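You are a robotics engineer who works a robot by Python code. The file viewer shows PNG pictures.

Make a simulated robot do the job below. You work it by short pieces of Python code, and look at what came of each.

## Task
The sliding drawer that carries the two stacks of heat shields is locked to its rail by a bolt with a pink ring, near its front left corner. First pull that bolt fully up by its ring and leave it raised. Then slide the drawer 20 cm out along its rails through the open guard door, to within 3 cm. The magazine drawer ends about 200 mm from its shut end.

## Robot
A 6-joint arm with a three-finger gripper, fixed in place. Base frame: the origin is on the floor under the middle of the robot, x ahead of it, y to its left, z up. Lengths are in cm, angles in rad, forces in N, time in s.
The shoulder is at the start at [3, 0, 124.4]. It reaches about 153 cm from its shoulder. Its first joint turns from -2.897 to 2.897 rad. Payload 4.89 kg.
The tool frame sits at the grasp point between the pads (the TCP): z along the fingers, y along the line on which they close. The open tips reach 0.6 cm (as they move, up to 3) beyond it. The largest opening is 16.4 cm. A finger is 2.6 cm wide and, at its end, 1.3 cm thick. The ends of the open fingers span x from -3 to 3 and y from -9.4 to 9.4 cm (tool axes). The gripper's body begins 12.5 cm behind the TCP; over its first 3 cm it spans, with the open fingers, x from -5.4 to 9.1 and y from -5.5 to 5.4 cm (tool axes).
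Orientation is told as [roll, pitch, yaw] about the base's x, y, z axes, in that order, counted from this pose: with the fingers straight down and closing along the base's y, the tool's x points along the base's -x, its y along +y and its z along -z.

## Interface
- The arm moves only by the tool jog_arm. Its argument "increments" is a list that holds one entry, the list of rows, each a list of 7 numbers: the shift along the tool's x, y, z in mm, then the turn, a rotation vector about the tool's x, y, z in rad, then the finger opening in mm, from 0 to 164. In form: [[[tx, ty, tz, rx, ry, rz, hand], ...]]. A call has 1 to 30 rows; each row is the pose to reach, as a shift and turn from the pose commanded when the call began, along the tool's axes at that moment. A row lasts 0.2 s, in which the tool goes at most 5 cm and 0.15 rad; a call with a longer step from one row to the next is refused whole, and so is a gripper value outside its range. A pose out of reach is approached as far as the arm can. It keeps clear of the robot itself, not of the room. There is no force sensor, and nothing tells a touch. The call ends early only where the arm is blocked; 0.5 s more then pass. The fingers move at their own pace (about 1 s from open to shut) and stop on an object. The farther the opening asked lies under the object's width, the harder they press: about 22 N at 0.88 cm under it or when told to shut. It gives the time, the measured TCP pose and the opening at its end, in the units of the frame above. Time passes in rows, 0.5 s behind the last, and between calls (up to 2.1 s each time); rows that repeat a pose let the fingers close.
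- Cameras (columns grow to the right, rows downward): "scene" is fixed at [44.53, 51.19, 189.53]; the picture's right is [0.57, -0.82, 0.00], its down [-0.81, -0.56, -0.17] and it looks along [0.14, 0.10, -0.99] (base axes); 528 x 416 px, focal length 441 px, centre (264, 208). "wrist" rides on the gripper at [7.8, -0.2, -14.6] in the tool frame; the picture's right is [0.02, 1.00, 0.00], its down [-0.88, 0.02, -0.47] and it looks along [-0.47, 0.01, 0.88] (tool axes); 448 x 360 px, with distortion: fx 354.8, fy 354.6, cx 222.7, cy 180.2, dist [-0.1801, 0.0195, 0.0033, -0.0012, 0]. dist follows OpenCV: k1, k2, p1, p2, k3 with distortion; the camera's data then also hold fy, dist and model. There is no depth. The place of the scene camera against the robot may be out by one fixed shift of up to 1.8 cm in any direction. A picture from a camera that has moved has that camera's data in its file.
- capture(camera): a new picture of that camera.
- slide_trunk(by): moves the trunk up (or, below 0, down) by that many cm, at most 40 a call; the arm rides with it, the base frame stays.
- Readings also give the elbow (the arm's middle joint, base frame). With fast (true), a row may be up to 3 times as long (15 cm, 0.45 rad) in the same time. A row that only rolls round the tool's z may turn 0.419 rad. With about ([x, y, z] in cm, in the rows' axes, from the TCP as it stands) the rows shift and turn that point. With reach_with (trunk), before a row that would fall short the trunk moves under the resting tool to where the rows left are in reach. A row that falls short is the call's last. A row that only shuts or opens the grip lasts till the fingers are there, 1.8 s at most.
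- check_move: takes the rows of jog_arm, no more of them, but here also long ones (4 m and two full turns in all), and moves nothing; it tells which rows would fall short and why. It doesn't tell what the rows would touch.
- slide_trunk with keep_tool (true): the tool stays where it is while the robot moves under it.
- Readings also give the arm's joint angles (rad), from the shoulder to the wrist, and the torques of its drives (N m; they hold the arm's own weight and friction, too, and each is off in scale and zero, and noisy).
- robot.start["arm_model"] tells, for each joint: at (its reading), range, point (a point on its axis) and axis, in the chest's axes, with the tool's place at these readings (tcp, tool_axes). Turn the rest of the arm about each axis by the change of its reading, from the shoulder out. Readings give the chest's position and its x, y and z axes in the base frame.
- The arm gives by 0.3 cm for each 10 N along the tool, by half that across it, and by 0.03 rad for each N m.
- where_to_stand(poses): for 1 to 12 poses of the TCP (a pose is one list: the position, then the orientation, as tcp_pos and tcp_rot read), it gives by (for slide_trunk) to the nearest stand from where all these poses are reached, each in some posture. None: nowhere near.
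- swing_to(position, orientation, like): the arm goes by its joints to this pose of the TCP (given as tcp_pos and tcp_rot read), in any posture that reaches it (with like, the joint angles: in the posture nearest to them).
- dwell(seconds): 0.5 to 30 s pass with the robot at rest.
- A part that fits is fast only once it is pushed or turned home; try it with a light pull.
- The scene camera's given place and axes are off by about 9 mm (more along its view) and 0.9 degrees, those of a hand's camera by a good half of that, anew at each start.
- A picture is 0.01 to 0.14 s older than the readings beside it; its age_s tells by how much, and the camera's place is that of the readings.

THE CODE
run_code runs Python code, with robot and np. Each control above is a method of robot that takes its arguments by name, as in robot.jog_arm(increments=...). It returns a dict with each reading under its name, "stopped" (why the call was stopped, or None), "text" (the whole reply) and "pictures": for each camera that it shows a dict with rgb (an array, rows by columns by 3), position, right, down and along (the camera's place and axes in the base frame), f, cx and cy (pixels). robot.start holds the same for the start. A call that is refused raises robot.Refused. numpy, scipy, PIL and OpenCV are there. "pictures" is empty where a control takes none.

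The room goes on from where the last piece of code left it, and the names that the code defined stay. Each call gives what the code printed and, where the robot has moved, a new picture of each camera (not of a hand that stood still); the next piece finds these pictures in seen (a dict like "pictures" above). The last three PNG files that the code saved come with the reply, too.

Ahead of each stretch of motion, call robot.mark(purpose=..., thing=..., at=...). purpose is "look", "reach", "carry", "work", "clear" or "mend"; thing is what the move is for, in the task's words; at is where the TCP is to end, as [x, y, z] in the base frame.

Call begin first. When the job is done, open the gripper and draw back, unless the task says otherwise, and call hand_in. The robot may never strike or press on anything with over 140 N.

Request:
begin()

```text
The code runs in /workdir/runs/start0.
time_s: 0.0
tcp_pos: [10.85, 71.99, 97.46]
tcp_rot: [0.0, -0.001, 0.001]
finger_gap: 16.39
joint angles: [-1.463, 0.595, 0.0, 2.58, 0.0, 1.571, 1.463]
joint torques: [1.21, -46.62, -0.26, -16.08, 0.12, -0.59, 0.18]
elbow: [6.69, 32.87, 173.38]
trunk travel left (down, up): [-29.1, 9.9]
chest position: [0.01, 0.04, 124.26]
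chest axes: [[1.0, 0.0004, 0.0], [-0.0004, 1.0, 0.0], [0.0, 0.0, 1.0]]
at 0 s; pictures: scene, wrist
```

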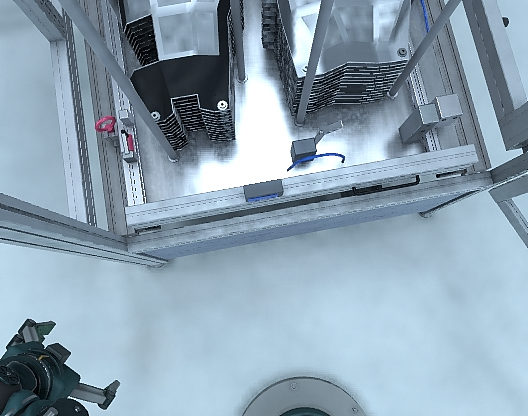

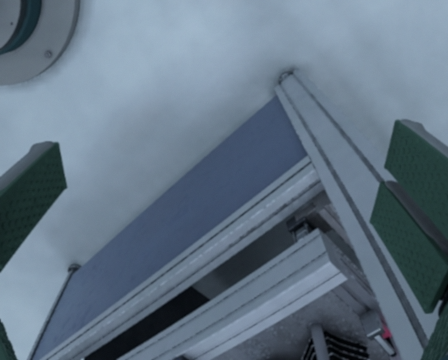

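```python
import numpy as np, cv2
from PIL import Image
s=robot.start
for k,v in s.items():
    if k!='pictures': print(k,v)
for c,p in s['pictures'].items():
    print(c,{k:v for k,v in p.items() if k!='rgb'})
im=s['pictures']['scene']['rgb']
Image.fromarray(im).resize((528*3,416*3),Image.LANCZOS).save('a.png')
Image.fromarray(im[80:220,70:210]).resize((1120,1120),Image.BICUBIC).save('b.png')
Image.fromarray(s['pictures']['wrist']['rgb']).resize((448*3,360*3),Image.LANCZOS).save('c.png')
```

```text
stopped None
text time_s: 0.0
tcp_pos: [10.85, 71.99, 97.46]
tcp_rot: [0.0, -0.001, 0.001]
finger_gap: 16.39
joint angles: [-1.463, 0.595, 0.0, 2.58, 0.0, 1.571, 1.463]
joint torques: [1.21, -46.62, -0.26, -16.08, 0.12, -0.59, 0.18]
elbow: [6.69, 32.87, 173.38]
trunk travel left (down, up): [-29.1, 9.9]
chest position: [0.01, 0.04, 124.26]
chest axes: [[1.0, 0.0004, 0.0], [-0.0004, 1.0, 0.0], [0.0, 0.0, 1.0]]
time_s 0.0
tcp_pos [10.85, 71.99, 97.46]
tcp_rot [0.0, -0.001, 0.001]
finger_gap 16.39
joint angles [-1.463, 0.595, 0.0, 2.58, 0.0, 1.571, 1.463]
joint torques [1.21, -46.62, -0.26, -16.08, 0.12, -0.59, 0.18]
elbow [6.69, 32.87, 173.38]
trunk travel left (down, up) [-29.1, 9.9]
chest position [0.01, 0.04, 124.26]
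chest axes [[1.0, 0.0004, 0.0], [-0.0004, 1.0, 0.0], [0.0, 0.0, 1.0]]
arm_model {'at': [-1.46241, 0.59533, 0.0, 2.57995, 0.0, 1.5708, 1.46189], 'range': [[-2.86234, 2.86234], [-0.90757, 1.46608], [0.0, 0.0], [0.48869, 2.9147], [-2.86234, 2.86234], [-2.00713, 2.00713], [-3.00197, 3.00197]], 'point': [[3.0, 0.0, -17.8], [3.0, 0.0, 0.0], [4.08, 9.92, 14.72], [6.6, 33.05, 49.08], [9.75, 62.03, 2.77], [10.83, 71.97, 2.77], [10.83, 71.97, -3.73]], 'axis': [[0.0, 0.0, -1.0], [0.0, 0.0, 0.0], [0.0, 0.0, 0.0], [0.0, 0.0, 0.0], [0.1082, 0.9941, 0.0], [-0.9941, 0.1082, 0.0], [0.0001, 0.0, -1.0]], 'slides': [False, False, False, False, False, False, False], 'tcp': [10.83, 71.97, -26.93], 'tool_axes': [[-1.0, -0.0004, -0.0001], [-0.0004, 1.0, 0.0], [0.0001, 0.0, -1.0]]}
scene {'position': array([ 44.53,  51.19, 189.53]), 'right': array([ 0.5726, -0.8199,  0.    ]), 'down': array([-0.8077, -0.5641, -0.1716]), 'along': array([ 0.1407,  0.0983, -0.9852]), 'f': 441.3, 'cx': 264.0, 'cy': 208.0, 'age_s': 0.037}
wrist {'position': array([  2.92,  71.81, 112.01]), 'right': array([-2.270e-02,  9.997e-01,  2.000e-04]), 'down': array([0.8806, 0.02  , 0.4735]), 'along': array([ 0.4733,  0.0108, -0.8808]), 'f': 354.8, 'cx': 222.7, 'cy': 180.2, 'fy': 354.6, 'dist': array([-0.1801,  0.0195,  0.0033, -0.0012,  0.    ]), 'model': 'radial', 'age_s': 0.045}
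at 0 s; pictures: a.png, b.png, c.png
```

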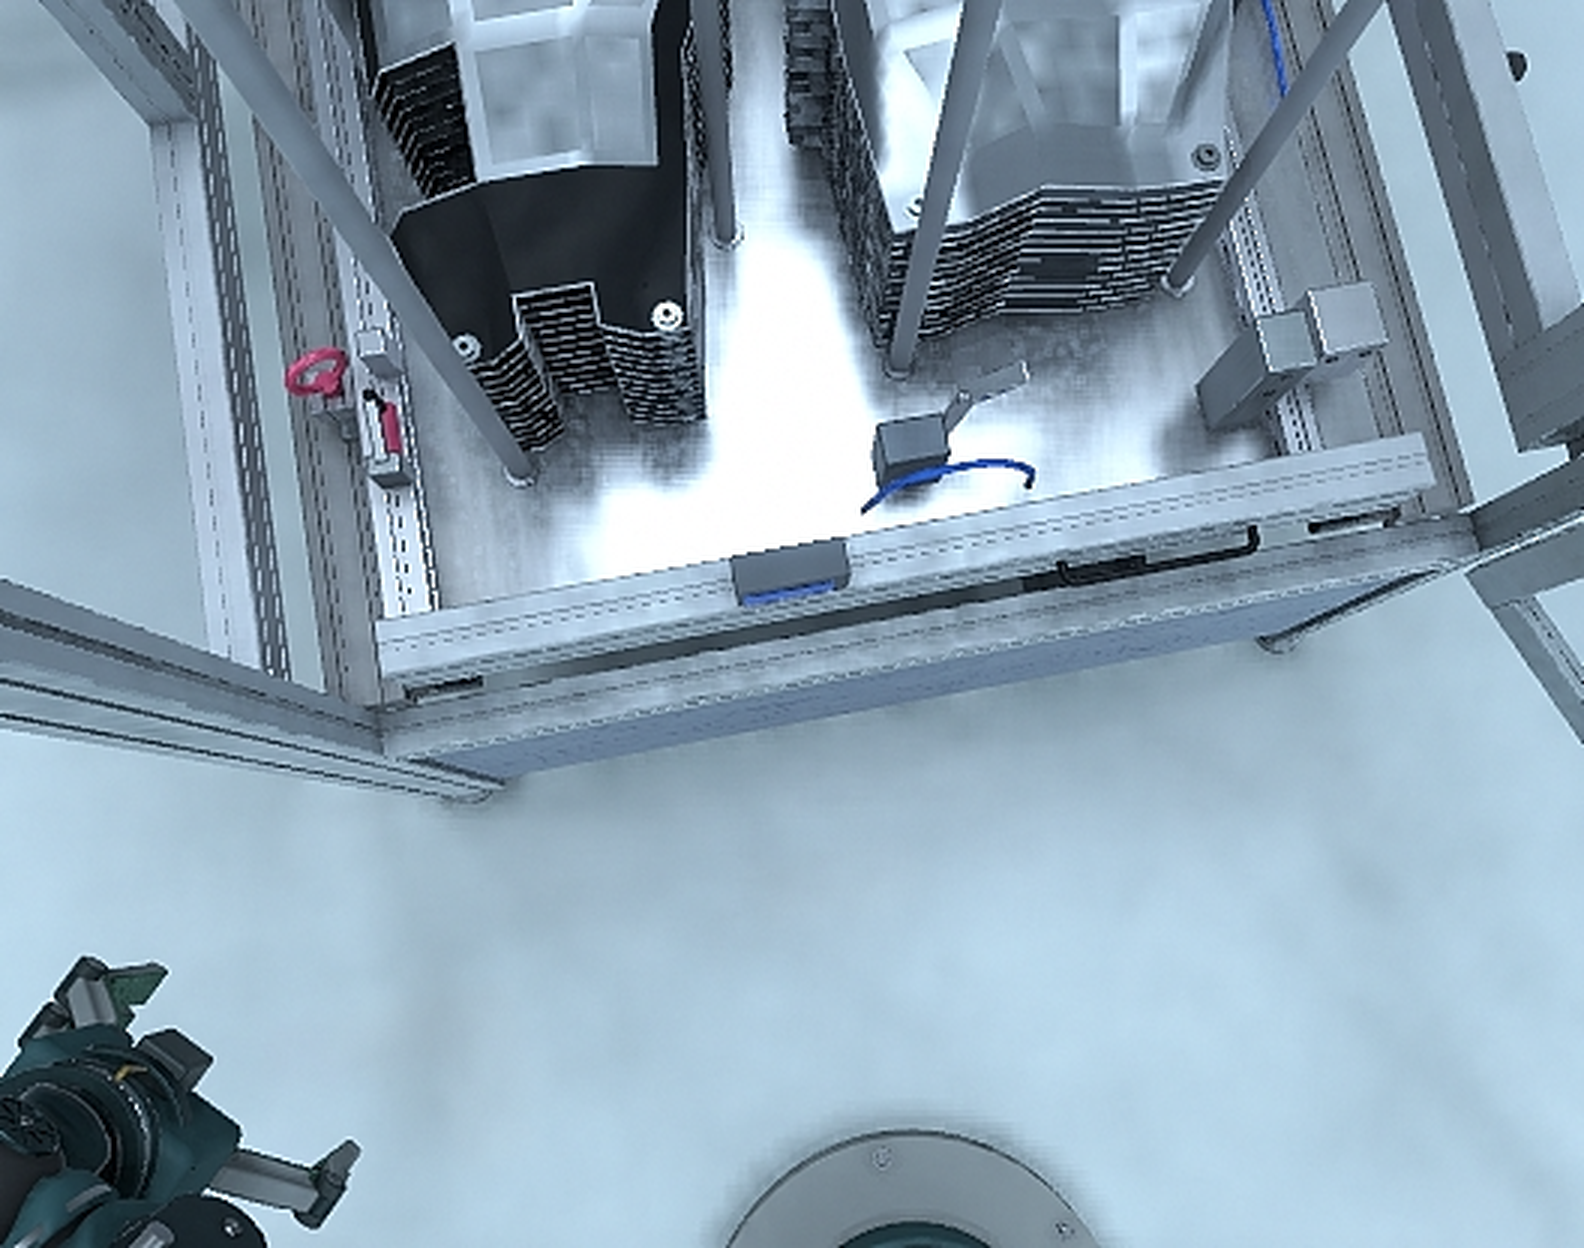

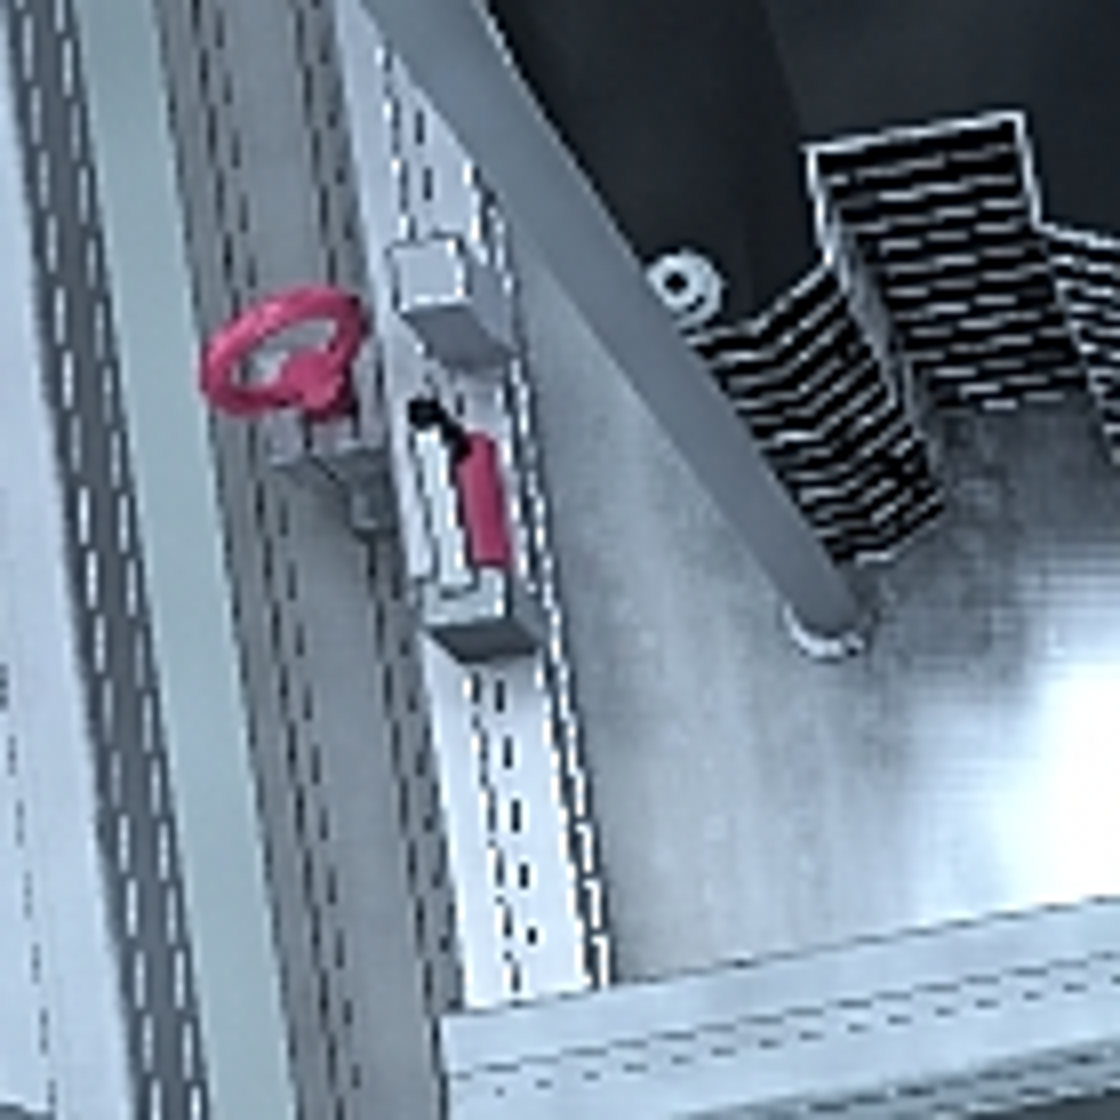

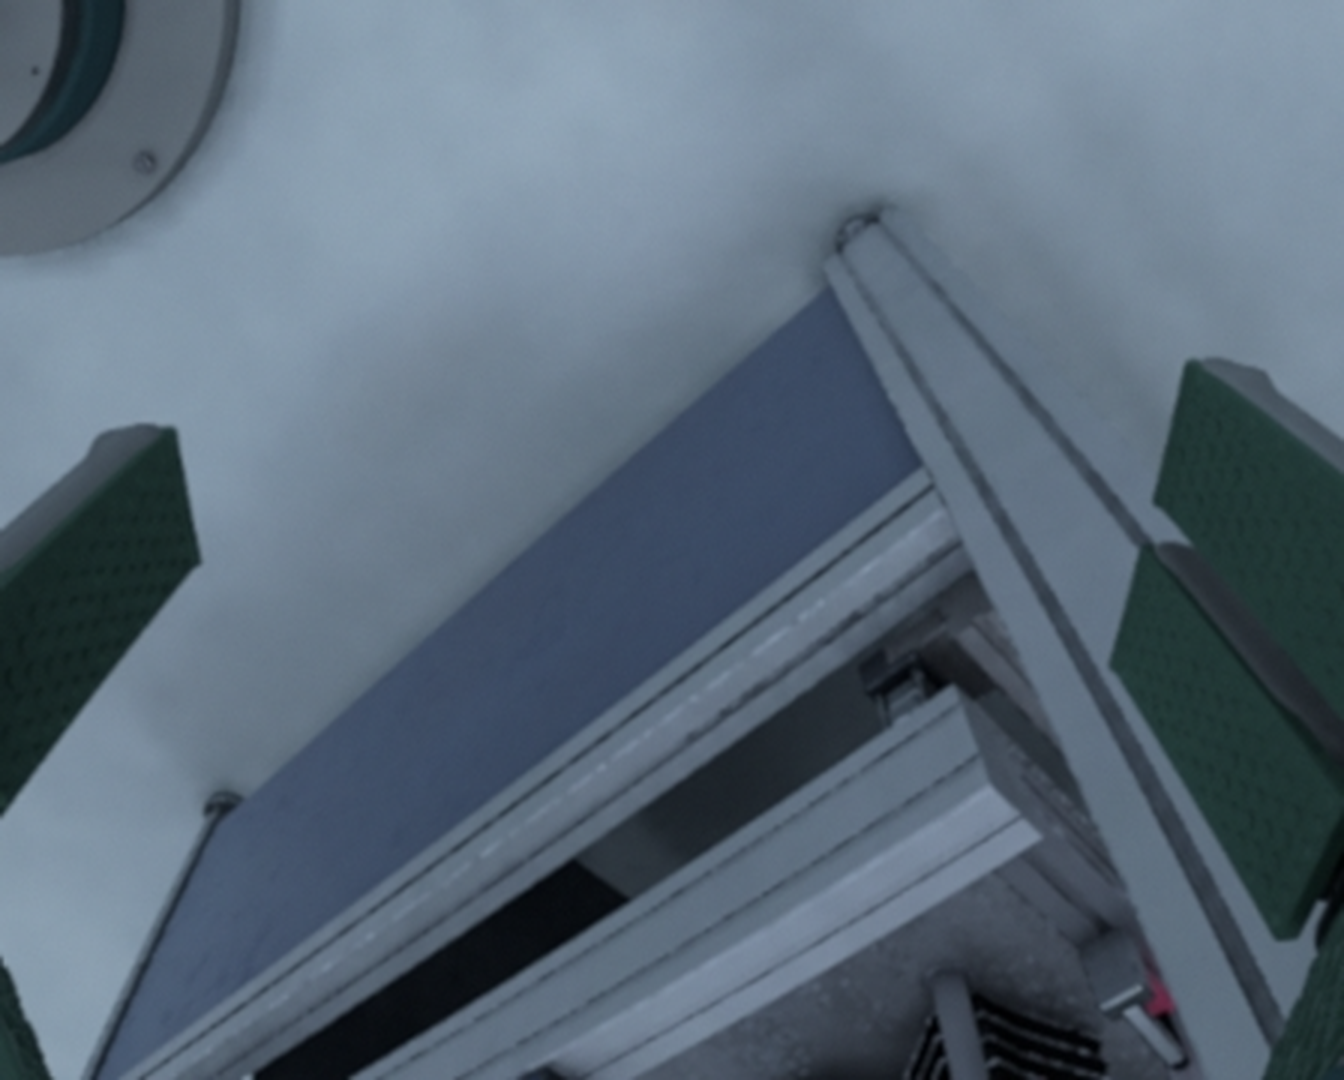

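```python
from scipy.spatial.transform import Rotation as Rot
np.set_printoptions(precision=2,suppress=True,linewidth=160)
def ray(p,u,v):
    if 'dist' in p and p['dist'] is not None:
        K=np.array([[p['f'],0,p['cx']],[0,p.get('fy',p['f']),p['cy']],[0,0,1]])
        xy=cv2.undistortPointsIter(np.array([[[u,v]]],float),K,np.array(p['dist'],float),None,None,(3,100,1e-9))[0,0]
    else: xy=[(u-p['cx'])/p['f'],(v-p['cy'])/p['f']]
    d=xy[0]*np.array(p['right'])+xy[1]*np.array(p['down'])+np.array(p['along'])
    return np.array(p['position'],float),d/np.linalg.norm(d)
def proj(p,X):
    X=np.atleast_2d(X)-np.array(p['position'])
    c=X@np.array([p['right'],p['down'],p['along']]).T
    K=np.array([[p['f'],0,p['cx']],[0,p.get('fy',p['f']),p['cy']],[0,0,1]])
    d=np.array(p.get('dist',np.zeros(5)),float)
    return cv2.projectPoints(c.astype(float),np.zeros(3),np.zeros(3),K,d)[0][:,0]
def tri(*obs):
    A=np.zeros((3,3));b=np.zeros(3);rs=[ray(*o) for o in obs]
    for o,d in rs:
        M=np.eye(3)-np.outer(d,d);A+=M;b+=M@o
    X=np.linalg.solve(A,b)
    return X,[round(float(np.linalg.norm(np.cross(X-o,d))),2) for o,d in rs]
def atz(p,u,v,z):
    o,d=ray(p,u,v);return o+d*(z-o[2])/d[2]
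S0=s['pictures']['scene'];W0=s['pictures']['wrist']
def t3(a,b): return tri((S0,a[0]/3-.33,a[1]/3-.33),(W0,b[0]/3-.33,b[1]/3-.33))
print('lfoot',t3((470,790),(860,232)))
print('rfoot',t3((1272,642),(222,803)))
print('beam back top',t3((376,622),(1040,835)))
print('beam front top',t3((381,672),(985,785)))
print('rod foot',t3((520,475),(950,985)))
print('latch pink',t3((393,450),(1158,995)))
print('block',t3((735,562),(555,1068)))
def crop(p,box,k,name,gain=1,gamma=1):
    x0,y0,x1,y1=box
    a=p['rgb'][y0:y1,x0:x1].astype(float)
    a=255*np.clip(a*gain/255,0,1)**gamma
    Image.fromarray(a.astype(np.uint8)).resize(((x1-x0)*k,(y1-y0)*k),Image.BICUBIC).save(name)
crop(S0,(220,90,528,270),5,'a.png')
crop(S0,(0,150,240,290),6,'b.png')
crop(W0,(260,190,448,360),6,'c.png',1.5)
```

```text
lfoot (array([25.66, 93.32, -0.08]), [0.81, 0.81])
rfoot (array([108.89,  10.31,  -0.88]), [1.43, 1.43])
beam back top (array([40.2 , 92.41, 73.4 ]), [0.92, 0.92])
beam front top (array([36.89, 89.07, 73.39]), [1.12, 1.12])
rod foot (array([58.96, 92.1 , 67.75]), [0.81, 0.81])
latch pink (array([ 53.51, 102.  ,  73.33]), [0.03, 0.03])
block (array([62.45, 68.26, 72.17]), [2.3, 2.3])
at 0 s; pictures: a.png, b.png, c.png
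```

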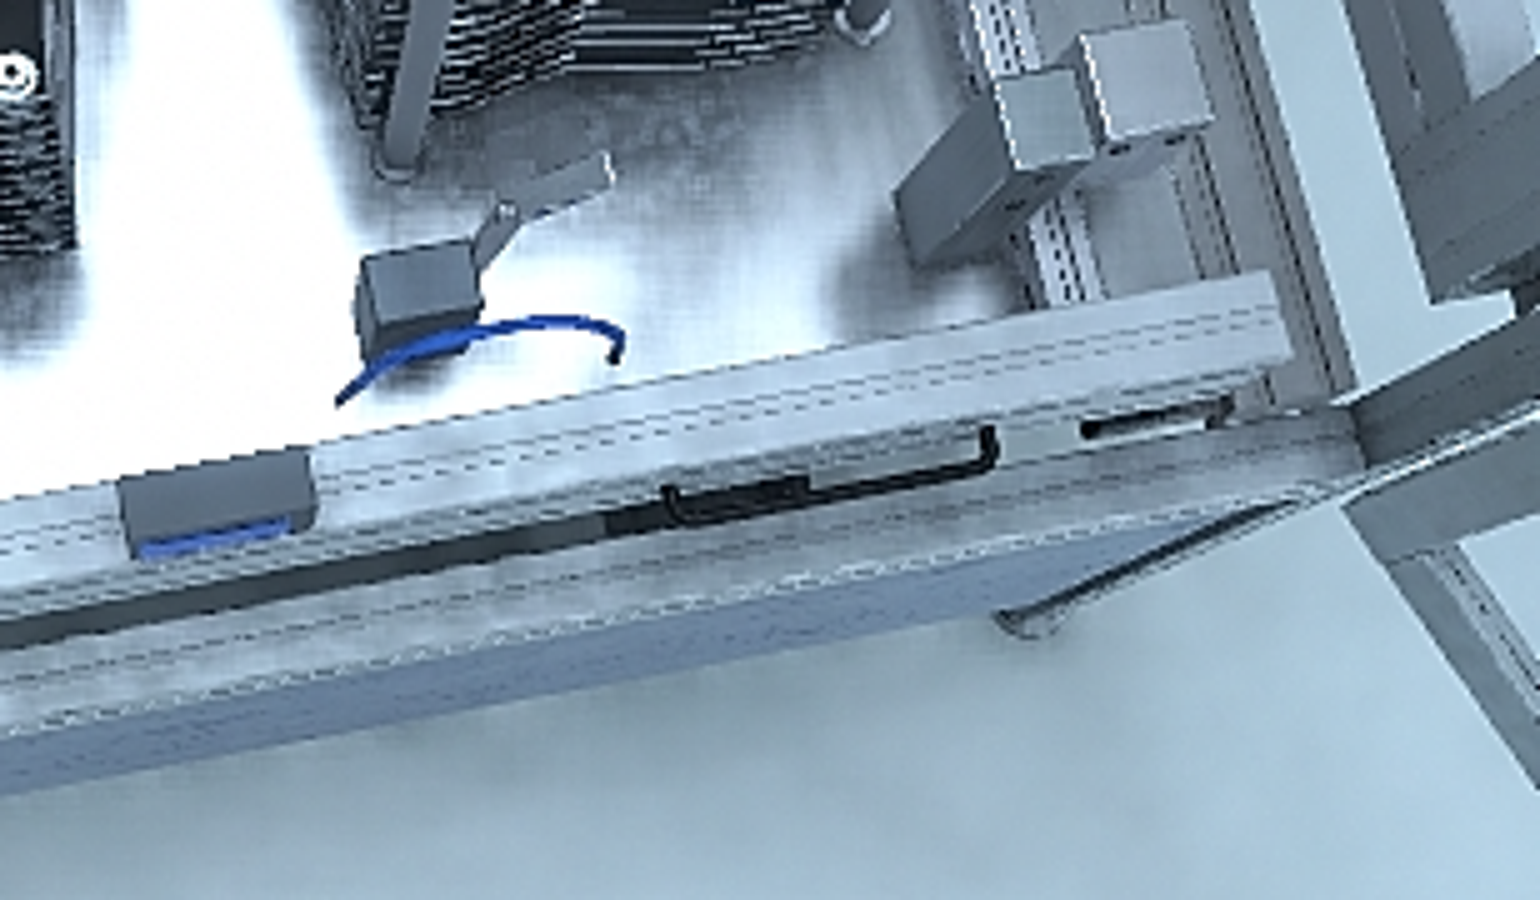

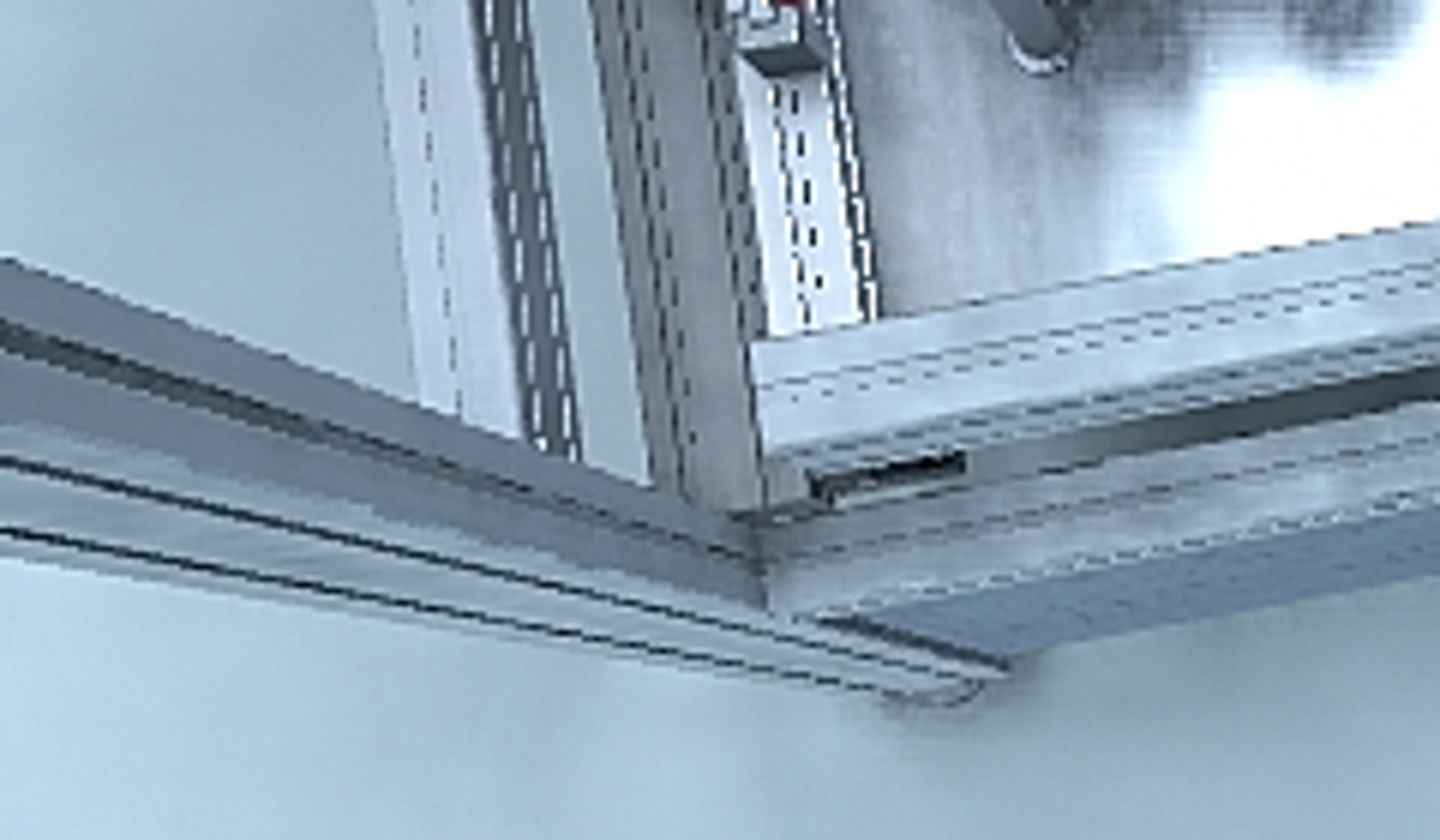

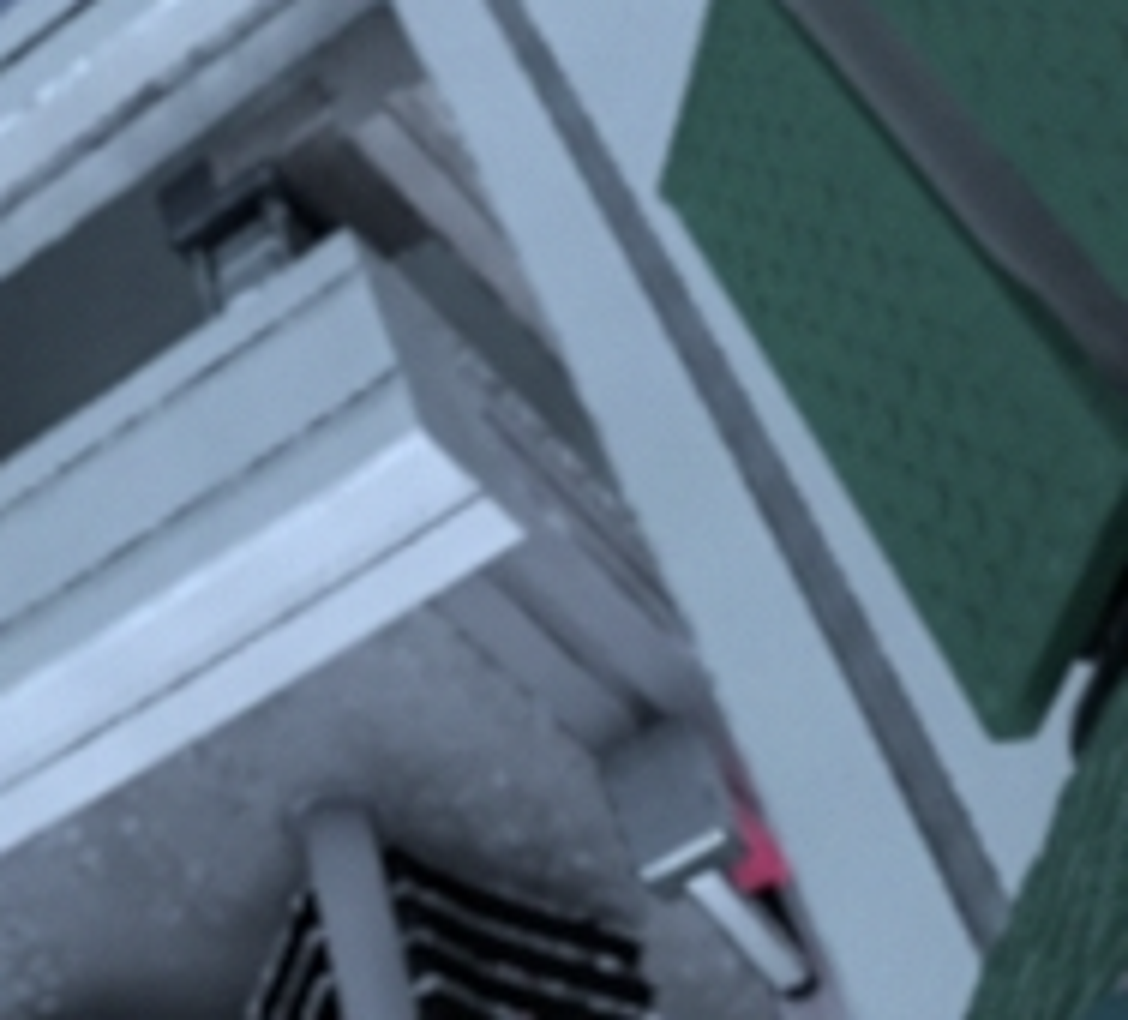

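```python
ang=np.radians(45)
D=np.array([np.cos(ang),np.sin(ang),0]);Rr=np.array([np.sin(ang),-np.cos(ang),0]);Z=np.array([0,0,1.])
C=np.array([Rr,D,Z])
cab=lambda X:C@np.array(X)
base=lambda c:C.T@np.array(c,float)
print('cam',cab(S0['position']),'tcp',cab(s['tcp_pos']))
def show(n,u,v,zs):
    print(n,[cab(atz(S0,u,v,z)).round(1).tolist() for z in zs])
show('beam LB',125,206.5,[73.4]);show('beam LF',126.7,224,[73.4]);show('beam RB',473.3,143.7,[73.4]);show('beam RF',478,161,[73.4])
show('ring top',105,118,[74,78,82,86]);show('ring l',95,126,[74,78,82]);show('ring r',116,121,[74,78,82]);show('ring hub',109.5,128.5,[74,78])
show('handle L',354.5,193.5,[66,69]);show('handle R',418,182,[66,69]);show('handle Rb',417.5,175.5,[66,69])
show('post in back',124,236,[55,60,65]);show('post in front',127.5,251,[55,60,65])
show('post bottom in',167.5,260.5,[0,4]);show('post bottom out',150,266,[0,4])
show('side beam out',68.5,216,[70,80,90,100]);show('side beam in',86.5,222,[70,80,90,100]);show('side beam in low',97,226,[60,70,80,90,100])
show('side beam out far',50,42,[70,80,90,100]);show('side beam in far',66,41,[70,80,90,100])
show('post at edge',0,193,[100,110,120,130]);show('post at edge front in',0,220,[100,110,120,130]);show('post at edge front out',0,243,[100,110,120,130])
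show('rod foot',173,158,[67.7]);show('rod at edge',68,0,[120,130,140])
show('frame out',107.5,230,[55,60,65])
crop(S0,(0,0,180,180),7,'a.png')
```

```text
cam [ -4.71  67.68 189.53] tcp [-43.23  58.58  97.46]
beam LB [[-37.7, 94.5, 73.4]]
beam LF [[-37.8, 89.7, 73.4]]
beam RB [[58.4, 95.2, 73.4]]
beam RF [[58.4, 90.2, 73.4]]
ring top [[-39.9, 119.9, 74.0], [-38.7, 118.1, 78.0], [-37.5, 116.3, 82.0], [-36.3, 114.5, 86.0]]
ring l [[-42.9, 118.1, 74.0], [-41.6, 116.4, 78.0], [-40.3, 114.6, 82.0]]
ring r [[-37.0, 118.6, 74.0], [-35.9, 116.8, 78.0], [-34.8, 115.0, 82.0]]
ring hub [[-39.1, 116.7, 74.0], [-37.9, 115.0, 78.0]]
handle L [[25.2, 88.5, 66.0], [24.5, 88.0, 69.0]]
handle R [[43.9, 88.6, 66.0], [42.7, 88.1, 69.0]]
handle Rb [[44.2, 90.5, 66.0], [43.0, 89.9, 69.0]]
post in back [[-44.3, 89.7, 55.0], [-42.9, 88.9, 60.0], [-41.4, 88.1, 65.0]]
post in front [[-43.8, 84.9, 55.0], [-42.4, 84.3, 60.0], [-40.9, 83.7, 65.0]]
post bottom in [[-43.5, 85.0, 0.0], [-42.7, 84.6, 4.0]]
post bottom out [[-51.2, 84.0, 0.0], [-50.2, 83.6, 4.0]]
side beam out [[-54.2, 95.4, 70.0], [-50.1, 93.1, 80.0], [-45.9, 90.7, 90.0], [-41.8, 88.4, 100.0]]
side beam in [[-49.5, 92.8, 70.0], [-45.8, 90.7, 80.0], [-42.0, 88.6, 90.0], [-38.3, 86.5, 100.0]]
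side beam in low [[-50.4, 93.2, 60.0], [-46.8, 91.2, 70.0], [-43.3, 89.3, 80.0], [-39.8, 87.3, 90.0], [-36.3, 85.3, 100.0]]
side beam out far [[-54.4, 148.0, 70.0], [-50.2, 141.3, 80.0], [-46.1, 134.6, 90.0], [-41.9, 127.8, 100.0]]
side beam in far [[-49.7, 147.5, 70.0], [-46.0, 140.8, 80.0], [-42.2, 134.1, 90.0], [-38.4, 127.5, 100.0]]
post at edge [[-55.3, 95.7, 100.0], [-49.6, 92.6, 110.0], [-44.0, 89.4, 120.0], [-38.3, 86.3, 130.0]]
post at edge front in [[-55.7, 90.0, 100.0], [-50.0, 87.5, 110.0], [-44.3, 85.1, 120.0], [-38.6, 82.6, 130.0]]
post at edge front out [[-56.0, 85.3, 100.0], [-50.3, 83.3, 110.0], [-44.6, 81.4, 120.0], [-38.8, 79.4, 130.0]]
rod foot [[-24.1, 107.4, 67.7]]
rod at edge [[-29.8, 121.8, 120.0], [-26.2, 114.0, 130.0], [-22.6, 106.2, 140.0]]
frame out [[-49.1, 92.4, 55.0], [-47.4, 91.5, 60.0], [-45.8, 90.6, 65.0]]
at 0 s; pictures: a.png
```

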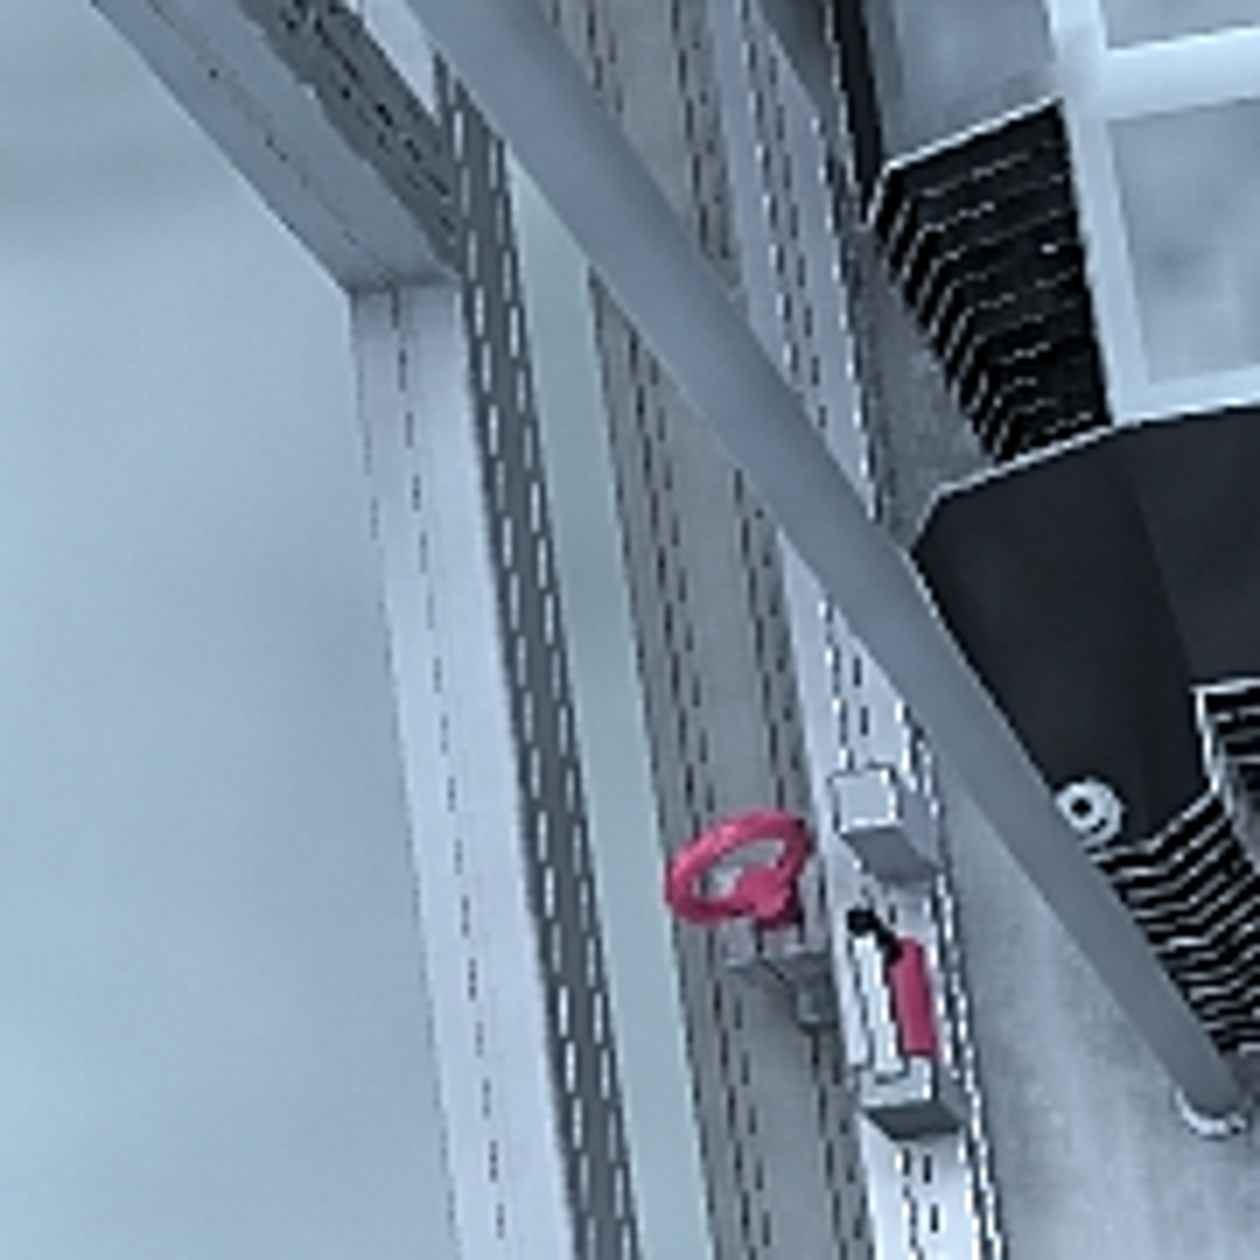

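```python
R0=np.diag([-1.,1,-1])
def rpy2R(rpy): return Rot.from_euler('xyz',rpy).as_matrix()@R0
def R2rpy(R): return Rot.from_matrix(R@R0.T).as_euler('xyz')
def ori(yaw,tilt=0,tilt_az=None):
    # fingers down, yaw in deg, then fingers leaned by tilt toward the azimuth tilt_az
    R=rpy2R([0,0,np.radians(yaw)])
    if tilt:
        a=np.radians(tilt_az);h=np.array([np.cos(a),np.sin(a),0])
        R=Rot.from_rotvec(np.cross(-Z,h)*np.radians(tilt)).as_matrix()@R
    return R
def pose(c,R): return list(base(c))+list(R2rpy(R))
st=s
def rel(p,R,st,g):
    Rc=rpy2R(st['tcp_rot']);pc=np.array(st['tcp_pos'])
    return list(Rc.T@(np.array(p)-pc)*10)+list(Rot.from_matrix(Rc.T@R).as_rotvec())+[g]
for tl in (0,8,15):
    Rg=ori(155,tl,64)
    ps=[pose((-39.5,116.5,z),Rg) for z in (78,84,92)]
    print(tl,robot.where_to_stand(poses=ps)['text'])
    rows=[rel(base((-30,80,98)),ori(65),st,100)]+[rel(p[:3],Rg,st,50) for p in ps]
    print(robot.check_move(increments=[rows])['text'])
def pink(p):
    a=p['rgb'].astype(float)
    return (a[...,0]-a[...,1])
m=pink(S0)[108:140,88:122]
Image.fromarray(np.clip(m*2,0,255).astype(np.uint8)).resize((34*24,32*24),Image.NEAREST).save('a.png')
```

```text
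0 by: None
would fall short: row 2, 3 (row 2: joint 2 at its end (1 is at the shoulder); short by 2.9 cm and 0.105 rad; another posture of the arm reaches the last pose; with reach_with the robot looks for a place from which the rows are in reach)
8 by: None
every row is in reach
15 by: 0.0
every row is in reach
at 0 s; pictures: scene, wrist, a.png
```

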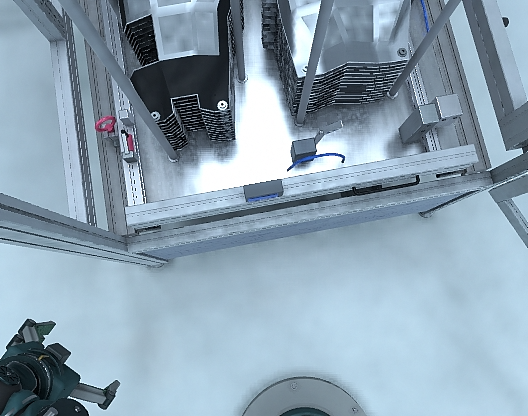

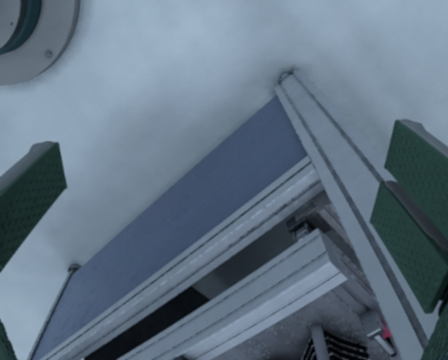

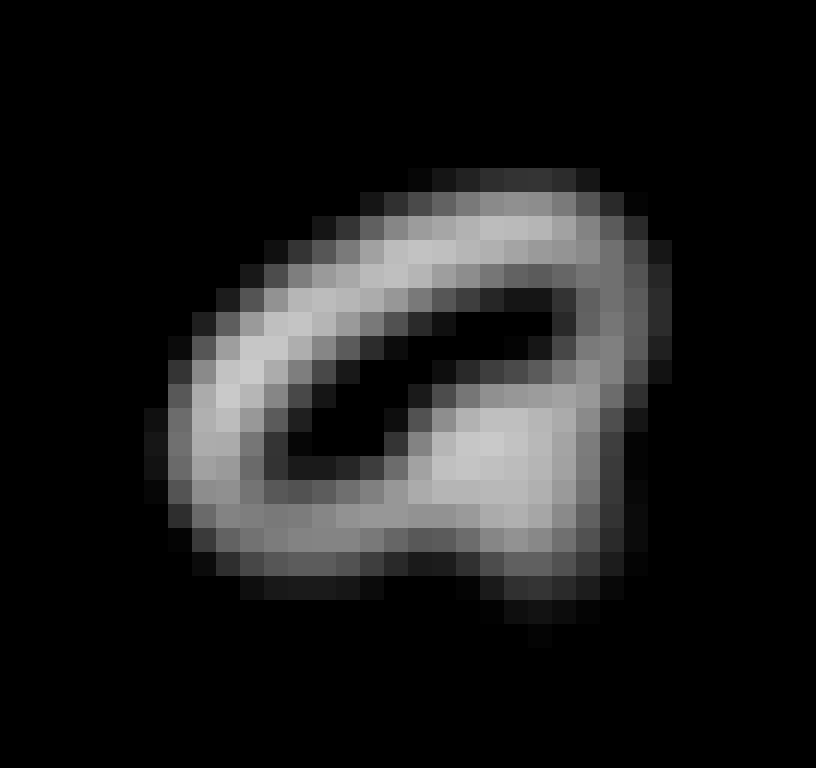

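```python
from scipy.spatial.transform import Slerp
from scipy.interpolate import PchipInterpolator
cmd={'p':np.array(s['tcp_pos'],float),'R':rpy2R(s['tcp_rot']),'g':164.}
def plan(wps,v=3.6,w=0.12,nmin=3):
    # wps: list of (base position, R, opening mm); smooth path from the commanded pose
    P=[cmd['p']]+[np.array(x[0],float) for x in wps];Rs=[cmd['R']]+[x[1] for x in wps];G=[cmd['g']]+[x[2] for x in wps]
    L=[0]
    for i in range(1,len(P)):
        L.append(L[-1]+max(np.linalg.norm(P[i]-P[i-1])/v,Rot.from_matrix(Rs[i-1].T@Rs[i]).magnitude()/w,0.3))
    L=np.array(L);n=max(nmin,int(np.ceil(L[-1]+1.5)))
    sp=np.ones(n)
    if n>=5: sp[0]=sp[-1]=0.35;sp[1]=sp[-2]=0.8
    elif n>=3: sp[0]=sp[-1]=0.6
    t=np.cumsum(sp)/sp.sum()*L[-1];t[-1]=L[-1];t=np.minimum(t,L[-1])
    pp=PchipInterpolator(L,np.array(P))(t) if len(P)>2 else P[0]+np.outer(t/L[-1],P[1]-P[0])
    rr=Slerp(L,Rot.from_matrix(np.array(Rs)))(t).as_matrix();gg=np.interp(t,L,G)
    return list(zip(pp,rr,gg))
def torows(path):
    return [[float(x) for x in list(cmd['R'].T@(p-cmd['p'])*10)+list(Rot.from_matrix(cmd['R'].T@R).as_rotvec())+[g]] for p,R,g in path]
def run(path,**kw):
    global st
    rows=torows(path)
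    st=robot.jog_arm(increments=[rows],**kw)
    cmd['p'],cmd['R'],cmd['g']=np.array(path[-1][0]),path[-1][1],path[-1][2]
    print(len(rows),'rows; stopped:',st['stopped']);print(st['text'])
    print('cab tcp',cab(st['tcp_pos']),'err',cab(np.array(st['tcp_pos'])-cmd['p']),'rot err',np.round(Rot.from_matrix(rpy2R(st['tcp_rot'])@cmd['R'].T).as_rotvec(),3))
    return st
p1=base((-29,81,98));R1=ori(66,22,62)
path=plan([(p1,R1,130)])
print(robot.check_move(increments=[torows(path)])['text'])
robot.mark(purpose='reach',thing='pink ring of the bolt',at=[float(x) for x in p1])
st=run(path)
W1=robot.capture(camera='wrist')['pictures']['wrist']
crop(W1,(0,0,448,360),3,'a.png',1.3)
```

```text
every row is in reach
12 rows; stopped: None
time_s: 3.8
tcp_pos: [36.79, 77.76, 97.97]
tcp_rot: [-0.029, -0.383, 1.159]
finger_gap: 12.94
joint angles: [-1.173, 0.634, 0.0, 2.592, -0.035, 1.19, 0.024]
joint torques: [1.71, -49.23, 0.32, -17.21, 0.13, -1.62, 0.26]
elbow: [16.62, 32.35, 172.18]
joints allow a turn about the tool's z of: [2.967, -2.967]
trunk travel left (down, up): [-29.1, 9.9]
chest position: [0.01, 0.04, 124.26]
chest axes: [[1.0, 0.0, 0.0], [0.0, 1.0, 0.0], [0.0, 0.0, 1.0]]
cab tcp [-28.97  81.    97.97] err [ 0.03 -0.   -0.03] rot err [-0. -0.  0.]
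at 4 s; pictures: scene, wrist, a.png
```

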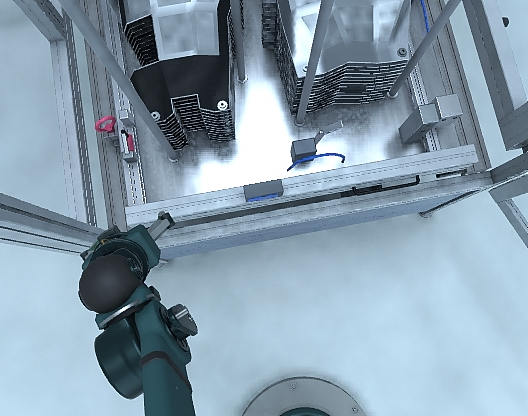

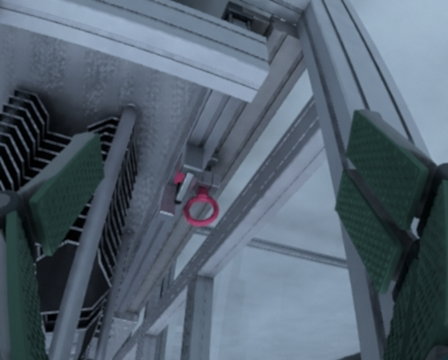

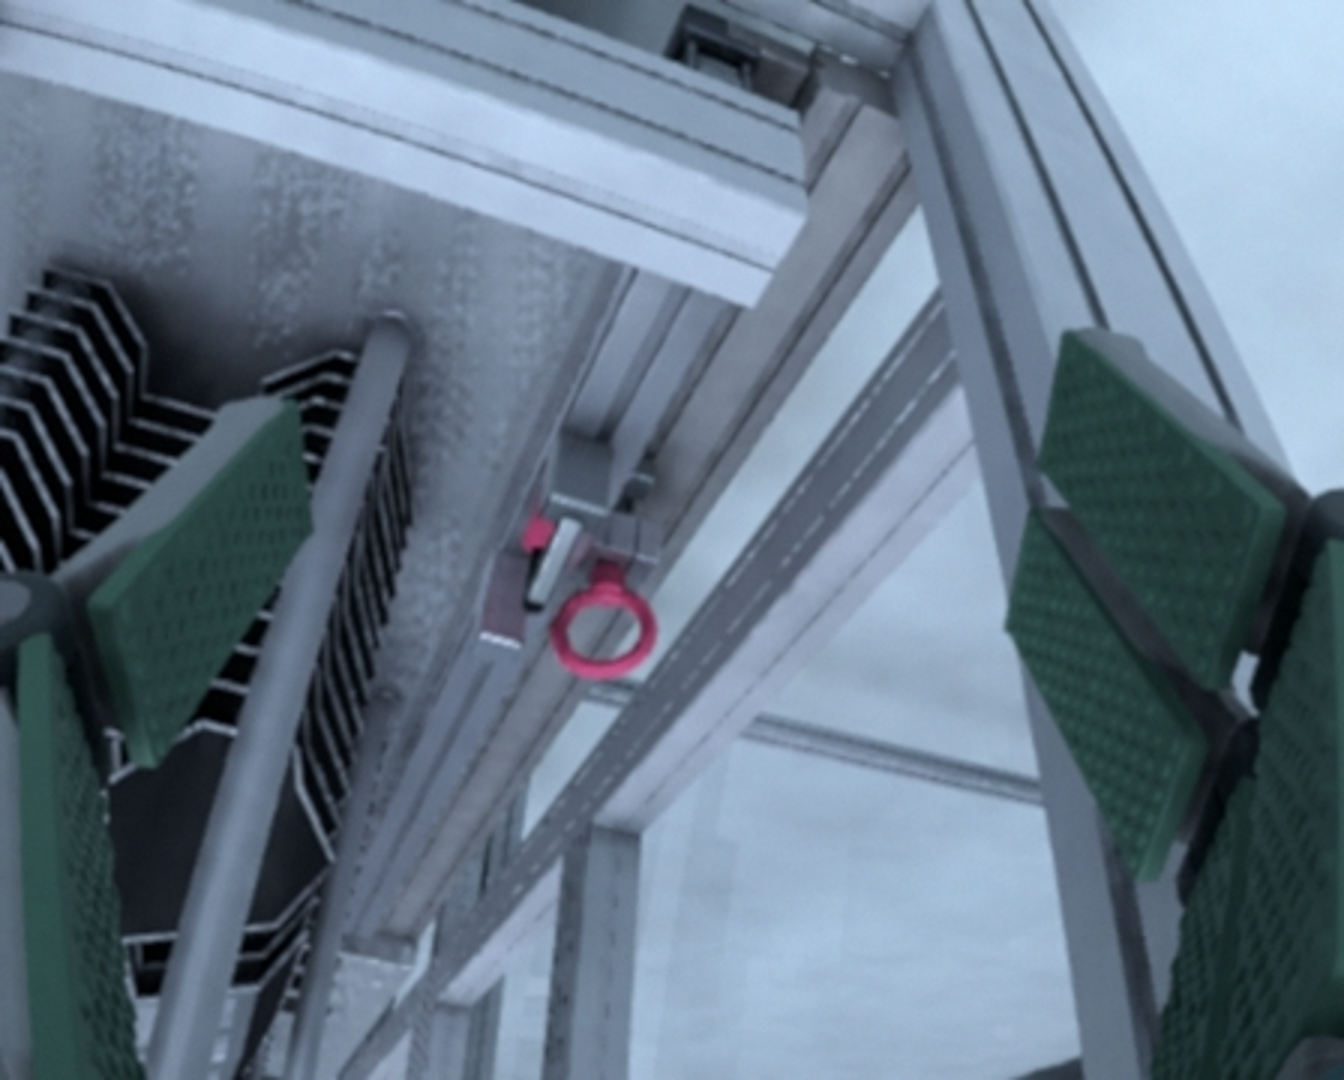

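```python
S1=robot.capture(camera='scene')['pictures']['scene']
def rot180(p,box,k,name,gain=1):
    crop(p,box,k,name,gain)
crop(W1,(150,130,250,240),10,'a.png',1.4)
crop(S1,(88,100,148,170),16,'b.png',1.0)
f3=lambda a:(a[0]/3-.33,a[1]/3-.33)
def T(n,S=None,A=None,B=None):
    obs=[(p,)+f3(x) for p,x in ((S0,S),(W0,A),(W1,B)) if x is not None]
    X,e=tri(*obs);print(n,cab(X),e);return X
T('beam back top',(376,622),(1040,835),(754,307))
T('beam back top w',None,(1040,835),(754,307))
T('beam front top',(381,672),(985,785),(806,214))
T('beam front top w',None,(985,785),(806,214))
T('beam front bot w',None,(955,688),(801,112))
T('rod foot',(520,475),(950,985),(388,328))
T('ring centre',(316,372),None,(603,632))
T('side beam/post out',(151,125),None,(641,833))
T('side beam/post in',(197,121),None,(592,822))
T('post in back',(372,708),None,(893,80))
T('post in front',(383,753),None,(935,8))
T('stack corner',(393,232),None,(335,862))
T('stack corner2',(400,212),None,(333,875))
T('small block top',(371,343),None,(500,640))
```

```text
beam back top [-36.93  93.69  73.26] [1.01, 0.84, 0.28]
beam back top w [-36.53  92.66  73.93] [0.21, 0.21]
beam front top [-36.9   88.92  73.22] [1.27, 0.99, 0.39]
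beam front top w [-36.43  87.86  73.92] [0.23, 0.23]
beam front bot w [-36.67  87.74  66.21] [0.04, 0.04]
rod foot [-23.16 106.78  67.19] [1.22, 0.49, 0.83]
ring centre [-39.83 118.87  72.72] [0.64, 0.64]
side beam/post out [-53.14 147.49  71.14] [0.72, 0.72]
side beam/post in [-48.64 146.97  71.32] [0.72, 0.72]
post in back [-45.49  90.66  50.23] [0.33, 0.33]
post in front [-44.98  85.62  50.85] [0.1, 0.1]
stack corner [-27.68 122.92  88.13] [0.5, 0.5]
stack corner2 [-27.38 124.69  88.06] [0.05, 0.05]
small block top [-34.04 119.97  74.36] [0.66, 0.66]
at 4 s; pictures: a.png, b.png
```

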